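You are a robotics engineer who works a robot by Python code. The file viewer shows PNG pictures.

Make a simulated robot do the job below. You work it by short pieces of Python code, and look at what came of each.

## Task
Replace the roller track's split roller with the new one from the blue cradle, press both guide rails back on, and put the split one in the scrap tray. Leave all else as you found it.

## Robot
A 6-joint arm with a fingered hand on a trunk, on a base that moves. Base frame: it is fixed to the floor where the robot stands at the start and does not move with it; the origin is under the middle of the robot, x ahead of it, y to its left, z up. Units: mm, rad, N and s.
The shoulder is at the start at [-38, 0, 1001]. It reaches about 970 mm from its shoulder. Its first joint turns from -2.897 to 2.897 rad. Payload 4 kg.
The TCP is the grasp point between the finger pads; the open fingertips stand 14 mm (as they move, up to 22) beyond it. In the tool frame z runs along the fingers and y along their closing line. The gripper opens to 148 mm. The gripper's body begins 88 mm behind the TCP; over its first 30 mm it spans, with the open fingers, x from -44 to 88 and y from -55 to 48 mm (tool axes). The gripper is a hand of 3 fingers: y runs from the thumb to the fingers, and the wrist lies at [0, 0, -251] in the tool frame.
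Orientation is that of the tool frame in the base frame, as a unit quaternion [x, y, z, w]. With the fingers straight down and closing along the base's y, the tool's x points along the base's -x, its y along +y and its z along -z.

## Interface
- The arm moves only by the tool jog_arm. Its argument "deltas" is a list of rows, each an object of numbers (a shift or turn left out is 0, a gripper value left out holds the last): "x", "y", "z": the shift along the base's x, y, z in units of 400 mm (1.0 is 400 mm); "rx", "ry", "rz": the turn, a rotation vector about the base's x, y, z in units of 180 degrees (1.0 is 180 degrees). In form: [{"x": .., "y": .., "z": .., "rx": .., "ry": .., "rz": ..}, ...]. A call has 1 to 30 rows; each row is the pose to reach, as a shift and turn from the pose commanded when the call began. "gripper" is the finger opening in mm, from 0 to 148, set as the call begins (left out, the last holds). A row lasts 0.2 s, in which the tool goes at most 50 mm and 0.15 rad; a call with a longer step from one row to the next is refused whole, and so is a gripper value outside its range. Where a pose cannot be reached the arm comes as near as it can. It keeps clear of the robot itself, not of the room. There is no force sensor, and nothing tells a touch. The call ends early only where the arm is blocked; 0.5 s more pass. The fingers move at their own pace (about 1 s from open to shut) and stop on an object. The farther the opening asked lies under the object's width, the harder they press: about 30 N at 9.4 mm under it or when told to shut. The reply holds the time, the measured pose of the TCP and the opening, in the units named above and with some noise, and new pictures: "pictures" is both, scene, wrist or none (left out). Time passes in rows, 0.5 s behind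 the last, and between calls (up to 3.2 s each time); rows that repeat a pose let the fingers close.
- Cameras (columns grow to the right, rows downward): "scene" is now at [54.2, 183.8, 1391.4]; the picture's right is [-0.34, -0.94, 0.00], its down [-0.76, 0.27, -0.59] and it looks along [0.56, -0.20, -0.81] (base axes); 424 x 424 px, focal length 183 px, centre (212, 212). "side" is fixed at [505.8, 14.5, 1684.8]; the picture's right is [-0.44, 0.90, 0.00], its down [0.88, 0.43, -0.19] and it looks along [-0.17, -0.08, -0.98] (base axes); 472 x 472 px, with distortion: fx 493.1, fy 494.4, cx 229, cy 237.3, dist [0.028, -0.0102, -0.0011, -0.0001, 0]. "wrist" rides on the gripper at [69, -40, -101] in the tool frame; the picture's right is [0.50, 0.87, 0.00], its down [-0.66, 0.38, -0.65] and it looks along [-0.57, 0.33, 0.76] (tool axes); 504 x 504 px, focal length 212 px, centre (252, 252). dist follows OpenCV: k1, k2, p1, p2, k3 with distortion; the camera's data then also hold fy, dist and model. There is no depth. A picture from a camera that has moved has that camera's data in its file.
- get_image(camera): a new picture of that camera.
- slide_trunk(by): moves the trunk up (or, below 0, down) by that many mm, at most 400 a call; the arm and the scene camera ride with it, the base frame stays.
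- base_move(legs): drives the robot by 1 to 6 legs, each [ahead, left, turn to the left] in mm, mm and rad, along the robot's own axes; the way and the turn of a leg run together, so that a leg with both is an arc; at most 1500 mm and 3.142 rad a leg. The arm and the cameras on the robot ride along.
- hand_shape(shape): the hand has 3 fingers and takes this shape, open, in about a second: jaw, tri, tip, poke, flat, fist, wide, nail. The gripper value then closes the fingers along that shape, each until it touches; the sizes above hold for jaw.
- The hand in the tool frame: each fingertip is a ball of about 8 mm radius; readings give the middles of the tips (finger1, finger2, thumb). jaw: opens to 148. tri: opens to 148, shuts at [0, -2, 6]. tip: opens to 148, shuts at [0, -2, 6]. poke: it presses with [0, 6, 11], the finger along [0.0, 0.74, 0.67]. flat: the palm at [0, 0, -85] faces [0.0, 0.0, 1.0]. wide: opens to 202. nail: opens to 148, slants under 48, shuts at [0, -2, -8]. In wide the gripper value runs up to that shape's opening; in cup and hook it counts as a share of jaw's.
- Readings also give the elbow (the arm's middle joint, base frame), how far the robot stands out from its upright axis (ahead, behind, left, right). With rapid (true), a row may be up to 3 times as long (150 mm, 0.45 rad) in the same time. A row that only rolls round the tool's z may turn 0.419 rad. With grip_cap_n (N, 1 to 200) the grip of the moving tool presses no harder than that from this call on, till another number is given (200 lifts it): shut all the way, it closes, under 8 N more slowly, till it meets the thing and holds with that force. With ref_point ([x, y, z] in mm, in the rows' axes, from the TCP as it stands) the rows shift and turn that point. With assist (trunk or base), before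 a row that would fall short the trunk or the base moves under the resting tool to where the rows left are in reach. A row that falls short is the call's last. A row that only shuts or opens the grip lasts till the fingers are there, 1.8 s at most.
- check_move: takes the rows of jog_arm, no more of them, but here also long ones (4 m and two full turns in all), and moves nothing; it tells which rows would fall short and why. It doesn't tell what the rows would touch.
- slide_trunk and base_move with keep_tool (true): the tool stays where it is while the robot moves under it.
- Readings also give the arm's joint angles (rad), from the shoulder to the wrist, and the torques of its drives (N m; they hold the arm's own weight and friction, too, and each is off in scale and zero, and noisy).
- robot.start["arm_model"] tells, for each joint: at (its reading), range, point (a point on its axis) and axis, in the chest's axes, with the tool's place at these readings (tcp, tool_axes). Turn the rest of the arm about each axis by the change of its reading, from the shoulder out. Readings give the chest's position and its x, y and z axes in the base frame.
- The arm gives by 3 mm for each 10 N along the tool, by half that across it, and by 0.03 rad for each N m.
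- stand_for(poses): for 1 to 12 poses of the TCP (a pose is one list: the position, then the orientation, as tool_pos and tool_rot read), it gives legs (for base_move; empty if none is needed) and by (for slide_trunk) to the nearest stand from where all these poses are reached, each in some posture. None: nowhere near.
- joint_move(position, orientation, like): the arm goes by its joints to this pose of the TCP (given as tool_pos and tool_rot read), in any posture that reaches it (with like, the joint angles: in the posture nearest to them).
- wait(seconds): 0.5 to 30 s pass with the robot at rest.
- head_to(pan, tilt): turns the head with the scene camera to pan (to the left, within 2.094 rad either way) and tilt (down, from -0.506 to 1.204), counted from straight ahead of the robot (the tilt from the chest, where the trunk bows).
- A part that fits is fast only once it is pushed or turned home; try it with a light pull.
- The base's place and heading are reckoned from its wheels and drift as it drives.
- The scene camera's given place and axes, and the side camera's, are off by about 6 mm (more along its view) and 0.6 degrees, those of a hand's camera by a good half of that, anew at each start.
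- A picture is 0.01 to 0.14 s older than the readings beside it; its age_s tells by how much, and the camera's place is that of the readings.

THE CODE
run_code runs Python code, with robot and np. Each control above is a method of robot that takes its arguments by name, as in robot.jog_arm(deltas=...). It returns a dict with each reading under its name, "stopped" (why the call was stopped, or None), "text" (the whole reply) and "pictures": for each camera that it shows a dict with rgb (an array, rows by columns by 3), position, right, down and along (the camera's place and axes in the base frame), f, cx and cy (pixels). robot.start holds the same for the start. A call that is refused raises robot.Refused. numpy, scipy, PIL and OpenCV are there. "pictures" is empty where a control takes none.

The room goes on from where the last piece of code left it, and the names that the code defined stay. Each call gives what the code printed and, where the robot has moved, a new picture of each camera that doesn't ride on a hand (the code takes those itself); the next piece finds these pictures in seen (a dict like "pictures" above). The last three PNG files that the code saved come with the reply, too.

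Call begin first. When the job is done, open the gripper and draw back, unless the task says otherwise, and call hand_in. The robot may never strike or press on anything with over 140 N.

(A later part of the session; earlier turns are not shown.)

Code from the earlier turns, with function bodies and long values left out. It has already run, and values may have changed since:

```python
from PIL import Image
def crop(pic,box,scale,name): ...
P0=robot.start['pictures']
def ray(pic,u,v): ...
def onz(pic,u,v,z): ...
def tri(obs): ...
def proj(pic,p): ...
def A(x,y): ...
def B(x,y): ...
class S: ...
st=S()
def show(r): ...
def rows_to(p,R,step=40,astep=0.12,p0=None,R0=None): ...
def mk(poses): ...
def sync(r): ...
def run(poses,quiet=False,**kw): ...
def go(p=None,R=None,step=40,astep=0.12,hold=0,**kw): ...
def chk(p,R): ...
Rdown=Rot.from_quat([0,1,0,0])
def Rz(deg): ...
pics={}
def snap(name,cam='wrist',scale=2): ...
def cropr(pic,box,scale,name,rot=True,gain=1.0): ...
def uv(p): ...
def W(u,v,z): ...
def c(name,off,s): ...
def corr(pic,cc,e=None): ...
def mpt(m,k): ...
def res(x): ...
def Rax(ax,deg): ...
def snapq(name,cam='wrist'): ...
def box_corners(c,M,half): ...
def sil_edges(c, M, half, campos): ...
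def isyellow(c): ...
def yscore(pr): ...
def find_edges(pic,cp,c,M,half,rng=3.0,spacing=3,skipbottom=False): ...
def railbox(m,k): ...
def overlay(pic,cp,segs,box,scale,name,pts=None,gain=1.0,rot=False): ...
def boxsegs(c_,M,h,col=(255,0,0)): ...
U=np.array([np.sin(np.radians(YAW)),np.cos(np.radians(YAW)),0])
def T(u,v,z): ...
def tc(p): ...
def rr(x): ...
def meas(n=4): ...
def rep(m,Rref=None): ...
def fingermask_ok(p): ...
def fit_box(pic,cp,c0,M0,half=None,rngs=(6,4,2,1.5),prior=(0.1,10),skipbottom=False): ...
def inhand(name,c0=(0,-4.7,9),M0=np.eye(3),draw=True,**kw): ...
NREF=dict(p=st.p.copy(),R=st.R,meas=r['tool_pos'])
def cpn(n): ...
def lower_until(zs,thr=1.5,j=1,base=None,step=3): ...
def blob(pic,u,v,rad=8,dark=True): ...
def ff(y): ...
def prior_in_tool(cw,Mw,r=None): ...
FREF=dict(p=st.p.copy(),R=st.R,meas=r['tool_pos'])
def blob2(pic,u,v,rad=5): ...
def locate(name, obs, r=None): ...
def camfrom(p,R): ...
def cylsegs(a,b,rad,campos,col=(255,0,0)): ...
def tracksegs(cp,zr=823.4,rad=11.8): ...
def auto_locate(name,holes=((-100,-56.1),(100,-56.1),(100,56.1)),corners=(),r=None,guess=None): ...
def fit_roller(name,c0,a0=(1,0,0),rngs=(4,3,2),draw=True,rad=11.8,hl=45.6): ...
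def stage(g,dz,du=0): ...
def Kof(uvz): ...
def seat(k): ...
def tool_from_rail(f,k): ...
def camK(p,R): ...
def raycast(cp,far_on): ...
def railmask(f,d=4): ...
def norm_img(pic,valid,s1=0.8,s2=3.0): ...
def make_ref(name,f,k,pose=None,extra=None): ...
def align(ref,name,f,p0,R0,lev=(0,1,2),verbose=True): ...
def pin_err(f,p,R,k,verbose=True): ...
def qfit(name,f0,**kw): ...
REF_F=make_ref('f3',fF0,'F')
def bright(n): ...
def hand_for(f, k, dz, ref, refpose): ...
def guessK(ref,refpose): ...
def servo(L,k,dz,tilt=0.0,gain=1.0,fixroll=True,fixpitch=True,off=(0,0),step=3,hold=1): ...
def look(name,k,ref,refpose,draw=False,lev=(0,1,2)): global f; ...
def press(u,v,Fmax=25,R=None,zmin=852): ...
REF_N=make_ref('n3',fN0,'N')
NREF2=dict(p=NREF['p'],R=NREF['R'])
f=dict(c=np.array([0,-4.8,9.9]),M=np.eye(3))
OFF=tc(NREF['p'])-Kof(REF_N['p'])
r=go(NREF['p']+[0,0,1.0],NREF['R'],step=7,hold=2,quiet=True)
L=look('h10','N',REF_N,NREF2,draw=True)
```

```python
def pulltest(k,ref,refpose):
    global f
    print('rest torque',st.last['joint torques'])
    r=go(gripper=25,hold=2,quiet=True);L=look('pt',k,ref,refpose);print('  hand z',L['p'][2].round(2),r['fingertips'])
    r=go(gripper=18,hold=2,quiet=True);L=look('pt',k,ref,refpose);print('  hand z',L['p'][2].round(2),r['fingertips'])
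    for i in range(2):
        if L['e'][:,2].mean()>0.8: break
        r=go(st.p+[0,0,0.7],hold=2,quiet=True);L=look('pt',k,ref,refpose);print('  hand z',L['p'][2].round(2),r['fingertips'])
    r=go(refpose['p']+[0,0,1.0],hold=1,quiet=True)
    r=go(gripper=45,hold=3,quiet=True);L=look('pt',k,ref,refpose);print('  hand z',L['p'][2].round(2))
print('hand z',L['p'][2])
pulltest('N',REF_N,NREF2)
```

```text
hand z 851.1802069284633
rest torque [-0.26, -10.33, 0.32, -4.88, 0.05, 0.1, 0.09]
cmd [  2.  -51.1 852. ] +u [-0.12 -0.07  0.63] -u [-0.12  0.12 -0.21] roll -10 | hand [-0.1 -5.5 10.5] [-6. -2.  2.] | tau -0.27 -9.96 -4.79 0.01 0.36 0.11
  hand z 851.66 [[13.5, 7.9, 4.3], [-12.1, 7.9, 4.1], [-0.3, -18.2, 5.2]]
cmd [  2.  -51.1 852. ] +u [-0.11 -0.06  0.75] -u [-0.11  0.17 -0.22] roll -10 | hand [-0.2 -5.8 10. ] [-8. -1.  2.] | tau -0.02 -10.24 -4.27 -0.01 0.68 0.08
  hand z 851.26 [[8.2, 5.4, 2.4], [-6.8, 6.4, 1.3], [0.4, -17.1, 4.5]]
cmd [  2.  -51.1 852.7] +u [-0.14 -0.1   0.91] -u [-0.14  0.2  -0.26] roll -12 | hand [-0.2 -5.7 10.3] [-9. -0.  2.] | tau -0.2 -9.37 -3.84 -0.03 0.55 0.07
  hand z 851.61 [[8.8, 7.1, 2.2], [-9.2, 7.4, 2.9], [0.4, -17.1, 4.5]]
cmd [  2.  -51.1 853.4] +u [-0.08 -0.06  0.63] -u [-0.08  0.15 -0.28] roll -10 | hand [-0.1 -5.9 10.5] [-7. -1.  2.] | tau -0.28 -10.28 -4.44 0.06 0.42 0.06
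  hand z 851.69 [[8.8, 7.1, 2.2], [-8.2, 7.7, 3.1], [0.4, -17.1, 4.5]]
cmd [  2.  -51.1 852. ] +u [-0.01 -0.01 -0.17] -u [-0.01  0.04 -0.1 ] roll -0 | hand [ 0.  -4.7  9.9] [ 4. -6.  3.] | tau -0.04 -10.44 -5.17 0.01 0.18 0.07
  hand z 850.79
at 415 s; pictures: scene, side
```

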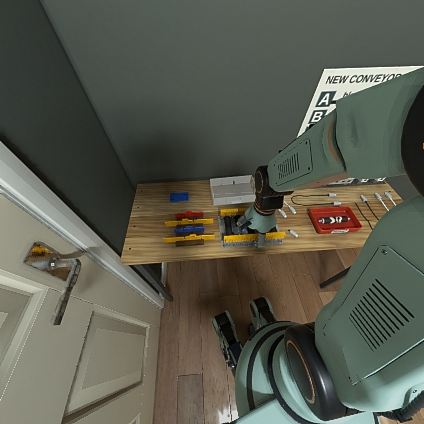

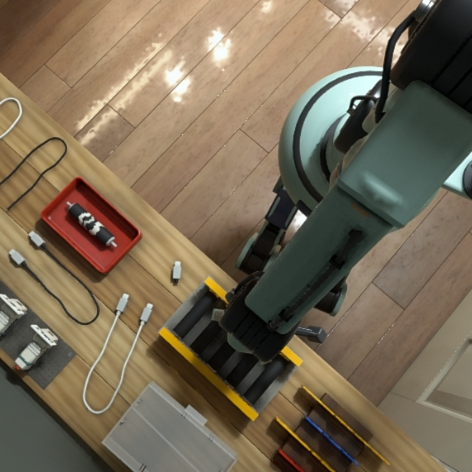

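```python
import io,contextlib
def qpress(*a,**k):
    b=io.StringIO()
    with contextlib.redirect_stdout(b): press(*a,**k)
    print('press',a,b.getvalue().strip().split('\n')[-1][:70])
r=go(NREF['p']+[0,0,30],NREF['R'],step=10,quiet=True);r=go(gripper=0,hold=4,quiet=True)
qpress(92,-55.4,Fmax=27,R=NREF['R']);qpress(-92,-55.4,Fmax=27,R=NREF['R'])
r=go(T(0,0,890),FREF['R'],gripper=45,quiet=True)
r=go(FREF['p']+[0,0,30],FREF['R'],hold=2,quiet=True)
r=go(FREF['p']+[0,0,1.0],FREF['R'],step=7,hold=2,quiet=True)
f=dict(c=np.array([-.7,-5,10.2]),M=np.eye(3))
L=look('g13','F',REF_F,FREF);print('hand z',L['p'][2])
pulltest('F',REF_F,FREF)
r=go(FREF['p']+[0,0,30],FREF['R'],step=10,quiet=True);r=go(gripper=0,hold=4,quiet=True)
OFF=np.array([1.8,0.1,1.0])
qpress(92,56.8,Fmax=27);qpress(-92,56.8,Fmax=27)
r=go(FREF['p']+[0,0,30],FREF['R'],gripper=45,hold=3,quiet=True)
r=go(FREF['p']+[0,0,3],FREF['R'],step=7,hold=2,quiet=True)
f=dict(c=np.array([-.7,-5,12.5]),M=np.eye(3))
L=look('g14','F',REF_F,FREF)
r=go(FREF['p']+[0,0,35],FREF['R'],step=10,quiet=True)
r=go(NREF['p']+[0,0,35],NREF['R'],quiet=True)
r=go(NREF['p']+[0,0,3],NREF['R'],step=8,hold=2,quiet=True)
f=dict(c=np.array([0,-5,12.]),M=np.eye(3))
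L=look('h11','N',REF_N,NREF2)
r=go(NREF['p']+[0,0,40],NREF['R'],step=10,quiet=True)
```

```text
press (92, -55.4)  z 858 meas [ 92.9 -55.2 868. ] F 31.9 dtau [ 0.12 11.19  6.52 -0.03 -
press (-92, -55.4)  z 860 meas [-91.4 -56.6 868.1] F 29.9 dtau [-0.81  9.94  5.2   0.06 -
cmd [  2.4  61.3 852.6] +u [-0.02 -0.1   0.28] -u [-0.02  0.1  -0.03] roll -1 | hand [ 0.2 -5.6 11. ] [-4. -7.  3.] | tau 0.18 -15.81 -5.64 0.02 0.16 0.07
hand z 852.0713573840409
rest torque [0.18, -15.81, 0.26, -5.64, 0.02, 0.16, 0.07]
cmd [  2.4  61.3 852.6] +u [-0.08 -0.08  0.61] -u [-0.08  0.25 -0.07] roll -8 | hand [ 0.2 -5.7 11.2] [-10.  -5.   2.] | tau 0.16 -15.5 -5.89 0.03 0.2 0.07
  hand z 852.43 [[13.2, 8.1, 4.6], [-13.7, 7.9, 4.6], [0.3, -18.5, 4.5]]
cmd [  2.4  61.3 852.6] +u [-0.07 -0.09  0.66] -u [-0.07  0.19 -0.15] roll -8 | hand [ 0.  -5.8 11.1] [-11.  -4.   2.] | tau 0.24 -14.88 -4.9 -0.02 0.29 0.09
  hand z 852.28 [[7.8, 6.4, 3.3], [-8.1, 6.4, 2.5], [0.2, -16.7, 5.2]]
cmd [  2.4  61.3 853.3] +u [-0.06 -0.1   0.58] -u [-0.06  0.19 -0.13] roll -8 | hand [ 0.2 -5.7 11.4] [-11.  -4.   2.] | tau 0.07 -15.6 -5.72 0.1 0.05 0.05
  hand z 852.58 [[10.4, 6.6, 2.5], [-11.3, 7.4, 3.7], [0.2, -16.7, 5.2]]
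cmd [  2.4  61.3 854. ] +u [-0.05 -0.07  0.56] -u [-0.05  0.28 -0.1 ] roll -7 | hand [ 0.2 -6.  11.5] [-10.  -5.   2.] | tau -0.06 -16.21 -6.08 0.1 0.41 0.07
  hand z 852.68 [[10.4, 6.6, 2.5], [-10.3, 6.4, 3.3], [0.2, -16.7, 5.2]]
cmd [  2.4  61.3 852.6] +u [-0.06 -0.14  0.43] -u [-0.06  0.1  -0.05] roll -3 | hand [-0.2 -5.7 10.5] [-5. -6.  2.] | tau 0.24 -15.26 -5.74 0.04 0.16 0.09
  hand z 851.62
press (92, 56.8)  z 856 meas [ 93.7  56.2 868.2] F 31.1 dtau [-0.06 14.21  7.92 -0.02 -
press (-92, 56.8)  z 856 meas [-92.1  55.8 867.3] F 33.1 dtau [-0.99 14.67  6.94  0.06 -
cmd [  2.4  61.3 854.6] +u [-0.08 -0.12  0.54] -u [-0.08  0.18 -0.04] roll -4 | hand [-0.3 -5.2 13. ] [-7. -6.  2.] | tau 0.38 -14.74 -5.82 0.04 0.1 0.04
cmd [  2.  -51.1 854. ] +u [-0.03 -0.04  0.18] -u [-0.03  0.11 -0.12] roll -2 | hand [ 0.3 -4.7 12.1] [ 1. -5.  2.] | tau -0.53 -10.06 -5.31 -0.07 0.16 0.1
at 472 s; pictures: scene, side
```

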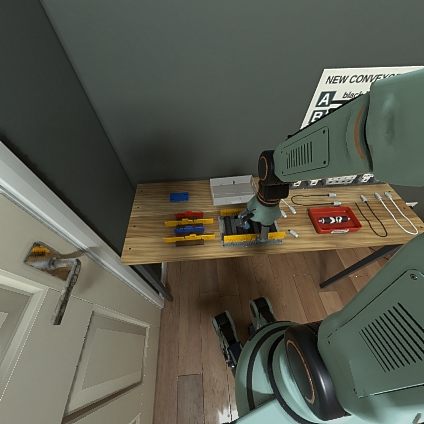

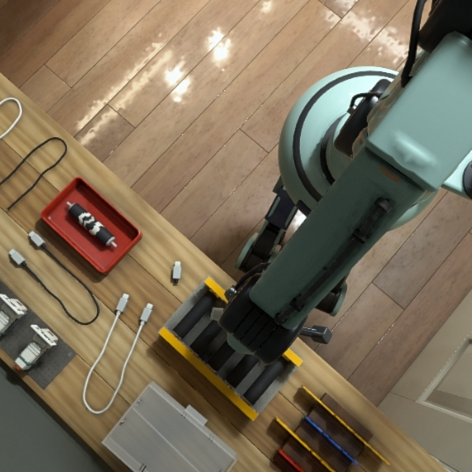

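```python
r=go(T(0,-60,915),Rz(-45)*Rdown,gripper=148,quiet=True)
r=go(np.array(pics['t11']['r']['tool_pos']),Rz(-45)*Rdown,hold=3,quiet=True);snapq('z1')
def pair(a,b,box,s,name,gain=1.3):
    ims=[]
    for k in(a,b): cropr(pics[k],box,s,name,gain=gain);ims.append(np.array(Image.open(name)))
    Image.fromarray(np.vstack(ims)).save(name)
pair('t11','z1',(115,185,390,320),4.5,'a.png')
r=go(T(0,0,925),Rz(-135)*Rdown,gripper=100,quiet=True,astep=0.14)
r=go(T(0,70,905),Rz(-225)*Rdown,gripper=148,hold=3,quiet=True,astep=0.14);snapq('z2')
cropr(pics['z2'],(115,165,390,310),5,'b.png',gain=1.7)
r=go(T(0,0,980),Rz(-135)*Rdown,quiet=True,astep=0.14)
r=go(T(-120,-60,1040),Rz(-45)*Rdown,quiet=True,astep=0.14)
r=go(T(-330,-170,1060),Rz(-45)*Rdown,hold=2)
s=snapq('zs','side')
Image.fromarray(np.hstack([P0['side']['rgb'][150:],s['rgb'][150:]])).resize((1652,563),Image.LANCZOS).save('c.png')
```

```text
t 487.1 pos [446.4, -63.3, 1035.0] rot [0.448, 0.894, 0.001, 0.0] gap 147.8 stopped None
at 487 s; pictures: scene, side, a.png, b.png, c.png
```

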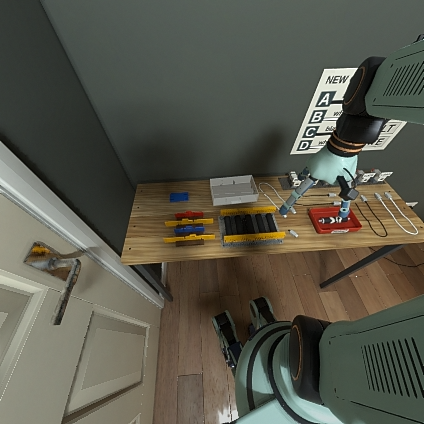

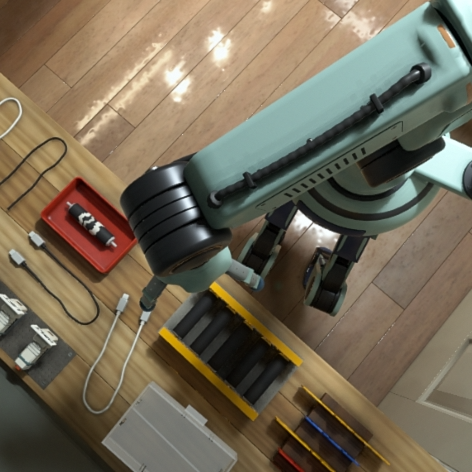

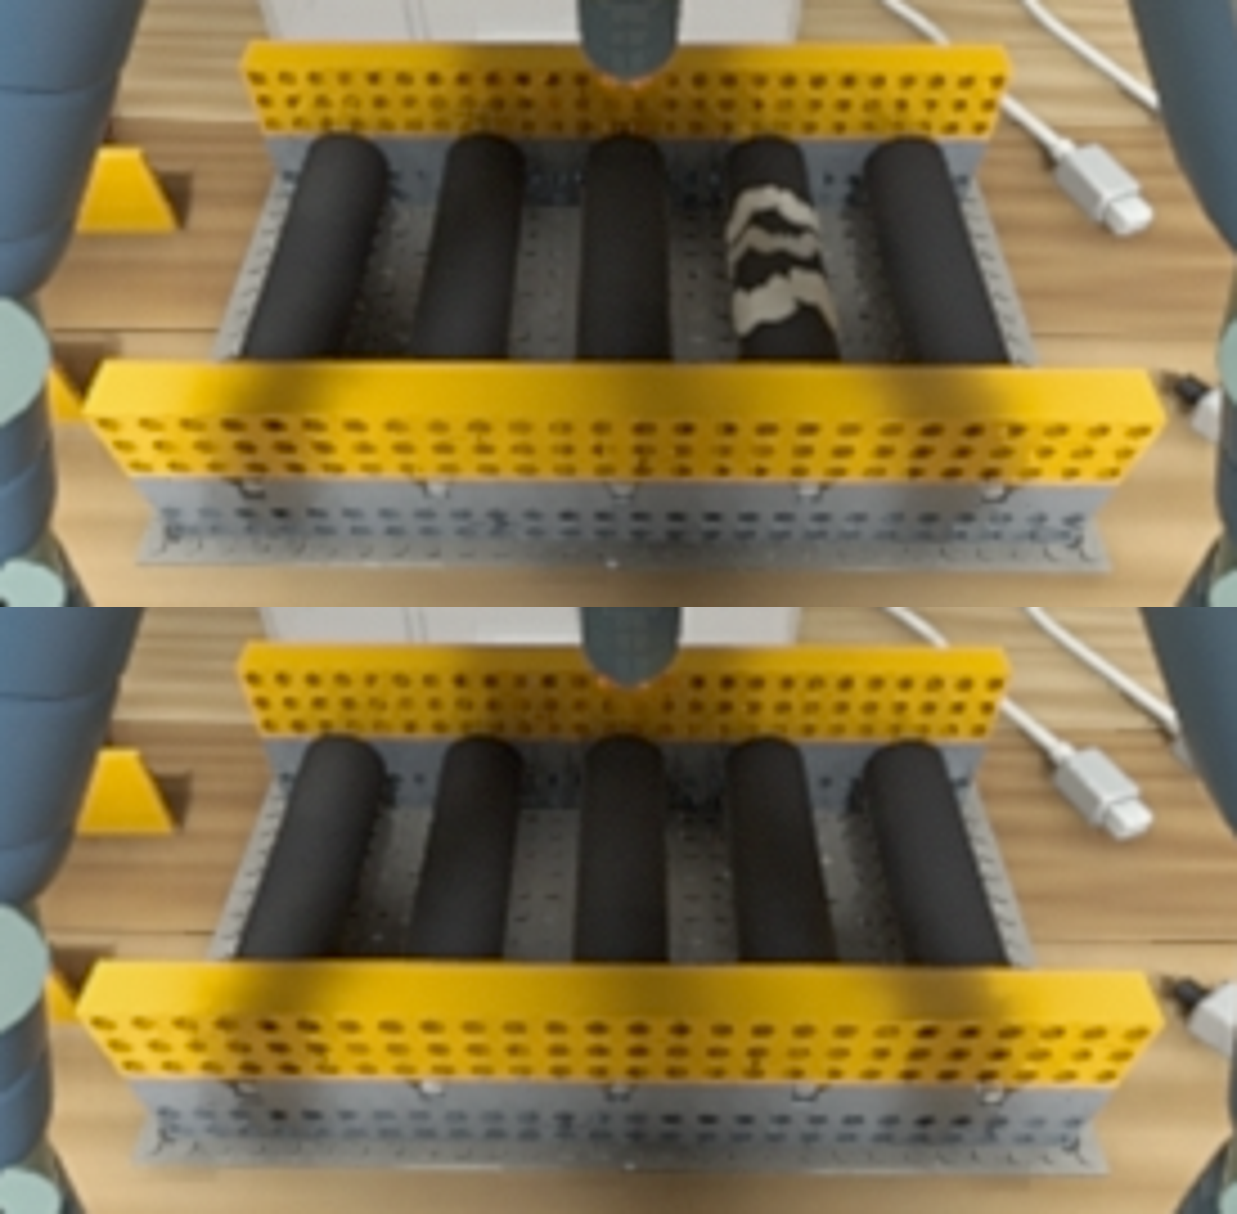

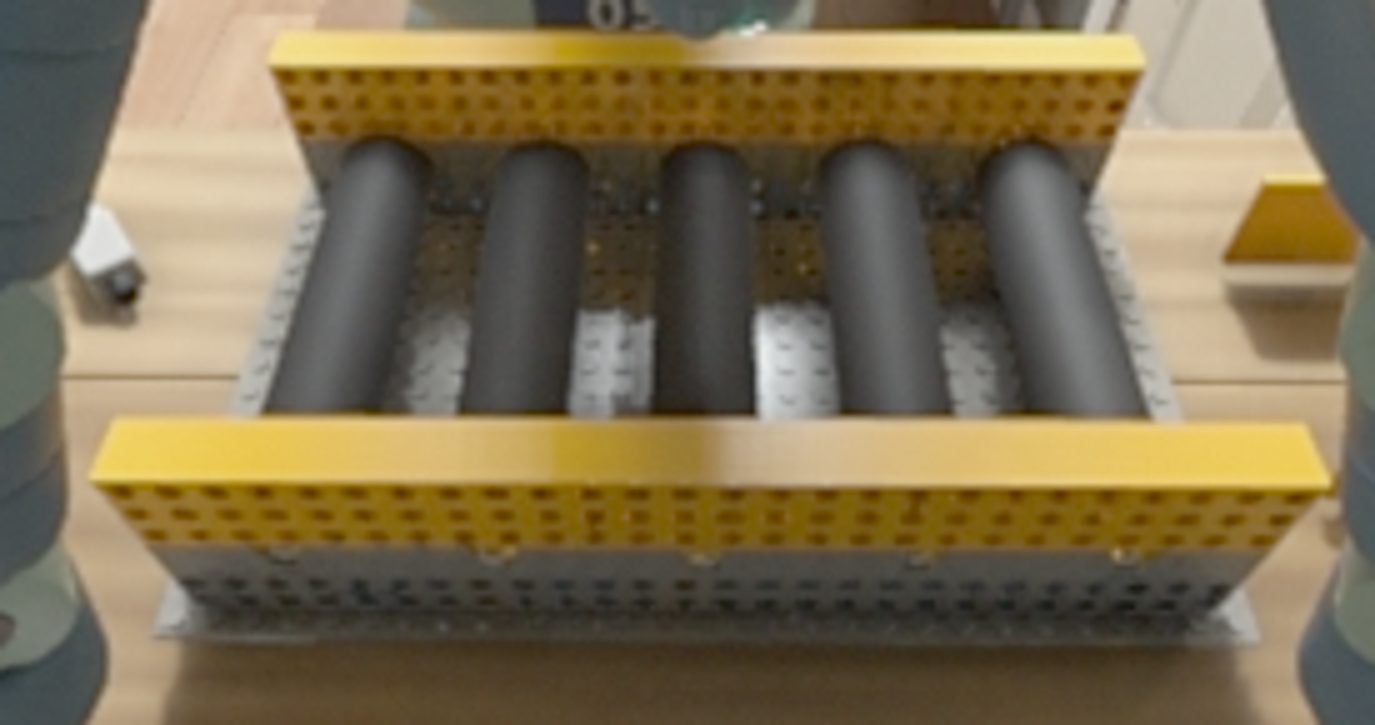

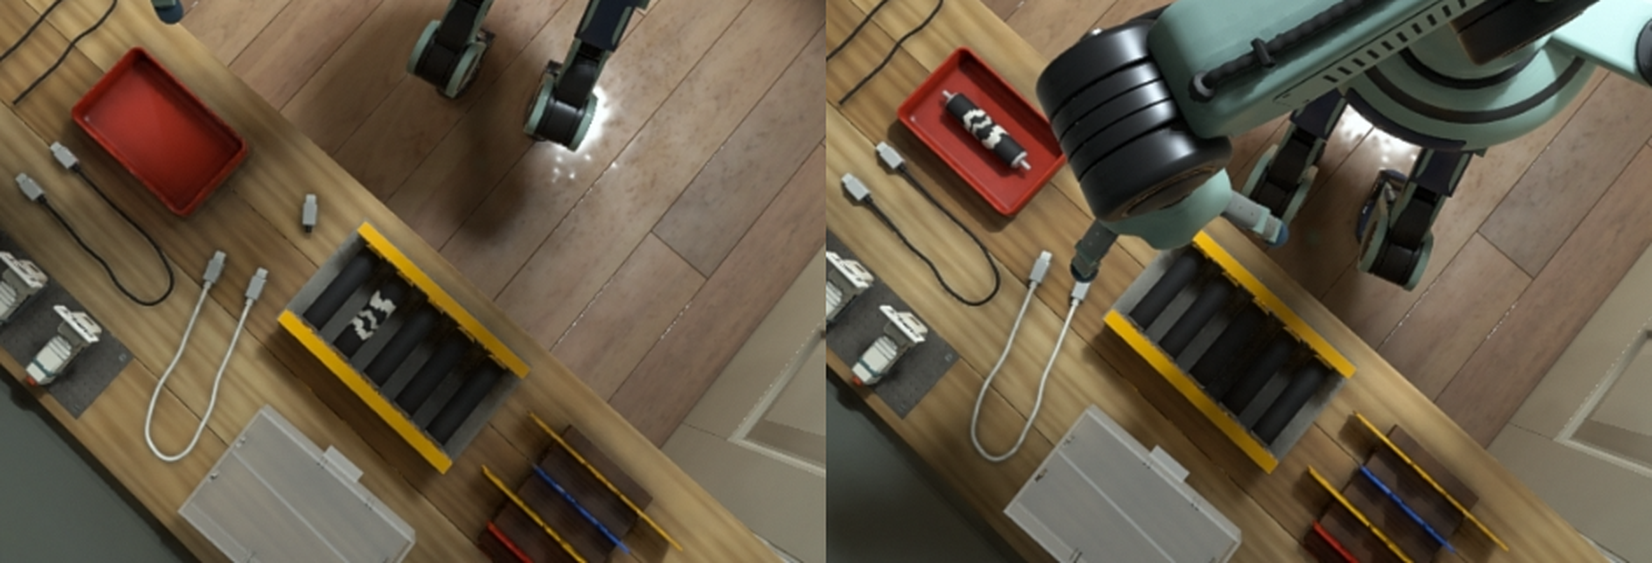

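```python
print(r['text'])
sync(r)
tgt=T(-330,-170,1040)
print(chk(tgt,st.R))
r=robot.wait(seconds=3);show(r)
s=snapq('zc','scene');crop(s,(110,160,424,270),4.5,'a.png')
```

```text
time: 487.1
tool_pos: [446.4, -63.3, 1035.0]
tool_rot: [0.448, 0.894, 0.001, 0.0]
finger_gap: 147.8
shape: jaw
fingertips: [[71.1, 41.7, 6.1], [-71.3, 41.6, 6.8], [0.0, -82.2, 5.4]]
joint angles: [0.609, -0.267, 0.0, 2.049, 0.122, 1.201, -1.286]
joint torques: [-0.25, -6.69, 0.3, -7.22, -0.08, 0.14, 0.11]
elbow: [173.6, 135.5, 1376.2]
out of reach, approached as far as the arm can: row 1 (row 1: the arm would meet the robot's body; short by 40.0 mm and 0.0 rad)
joints allow a turn about the tool's z of: [4.189, -1.745]
trunk travel left (down, up): [-150.0, 167.0]
robot x, y, heading: [188.0, 98.3, -0.005]
stands out: [343.0, 316.0, 353.0, 260.0]
chest position: [122.7, 100.3, 1005.8]
chest axes: [[0.9806, -0.001, -0.196], [0.0011, 1.0, 0.0], [0.196, -0.0002, 0.9806]]
head pan, tilt: [-0.347, 0.935]
would fall short: row 1 (row 1: the arm would meet the robot's body; short by 248.0 mm and 0.0 rad; another posture of the arm reaches the last pose; with assist the robot looks for a place from which the rows are in reach)
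fingertips at the last pose, as now bent (base frame): [[268.0, -163.0, 1032.0], [352.0, -277.0, 1032.0], [211.0, -293.0, 1033.0]]
t 490.1 pos [446.4, -63.3, 1034.9] rot [0.448, 0.894, 0.001, 0.0] gap 147.8 stopped None
at 490 s; pictures: scene, side, a.png
```

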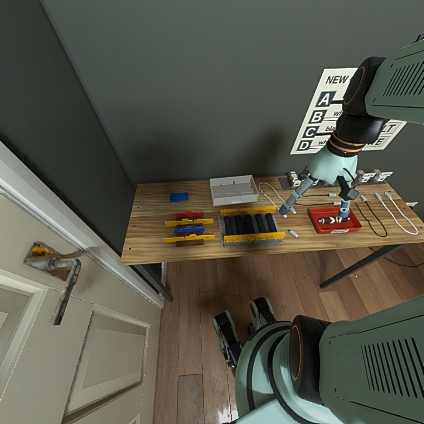

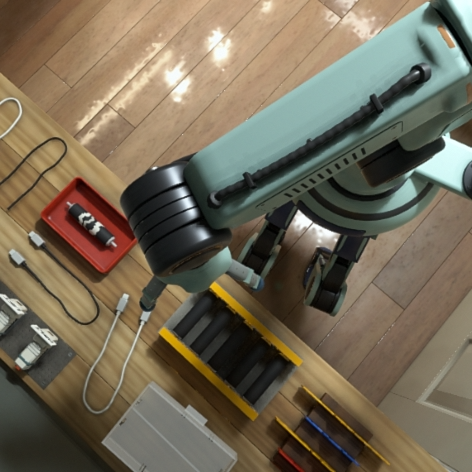

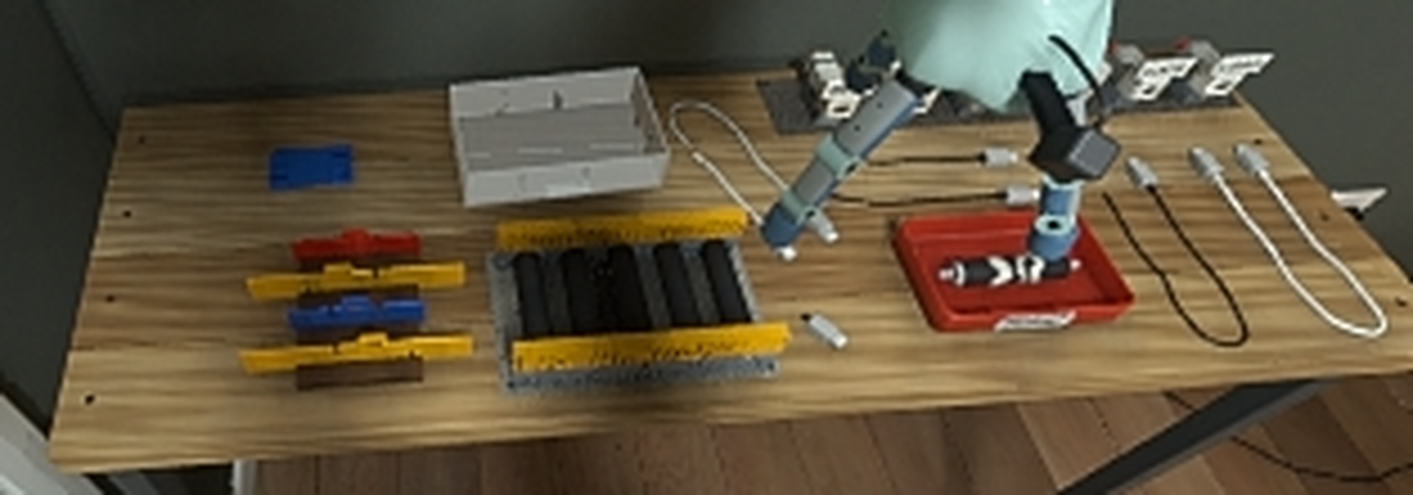

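Request:
hand_in()

```text
Handed in.
```

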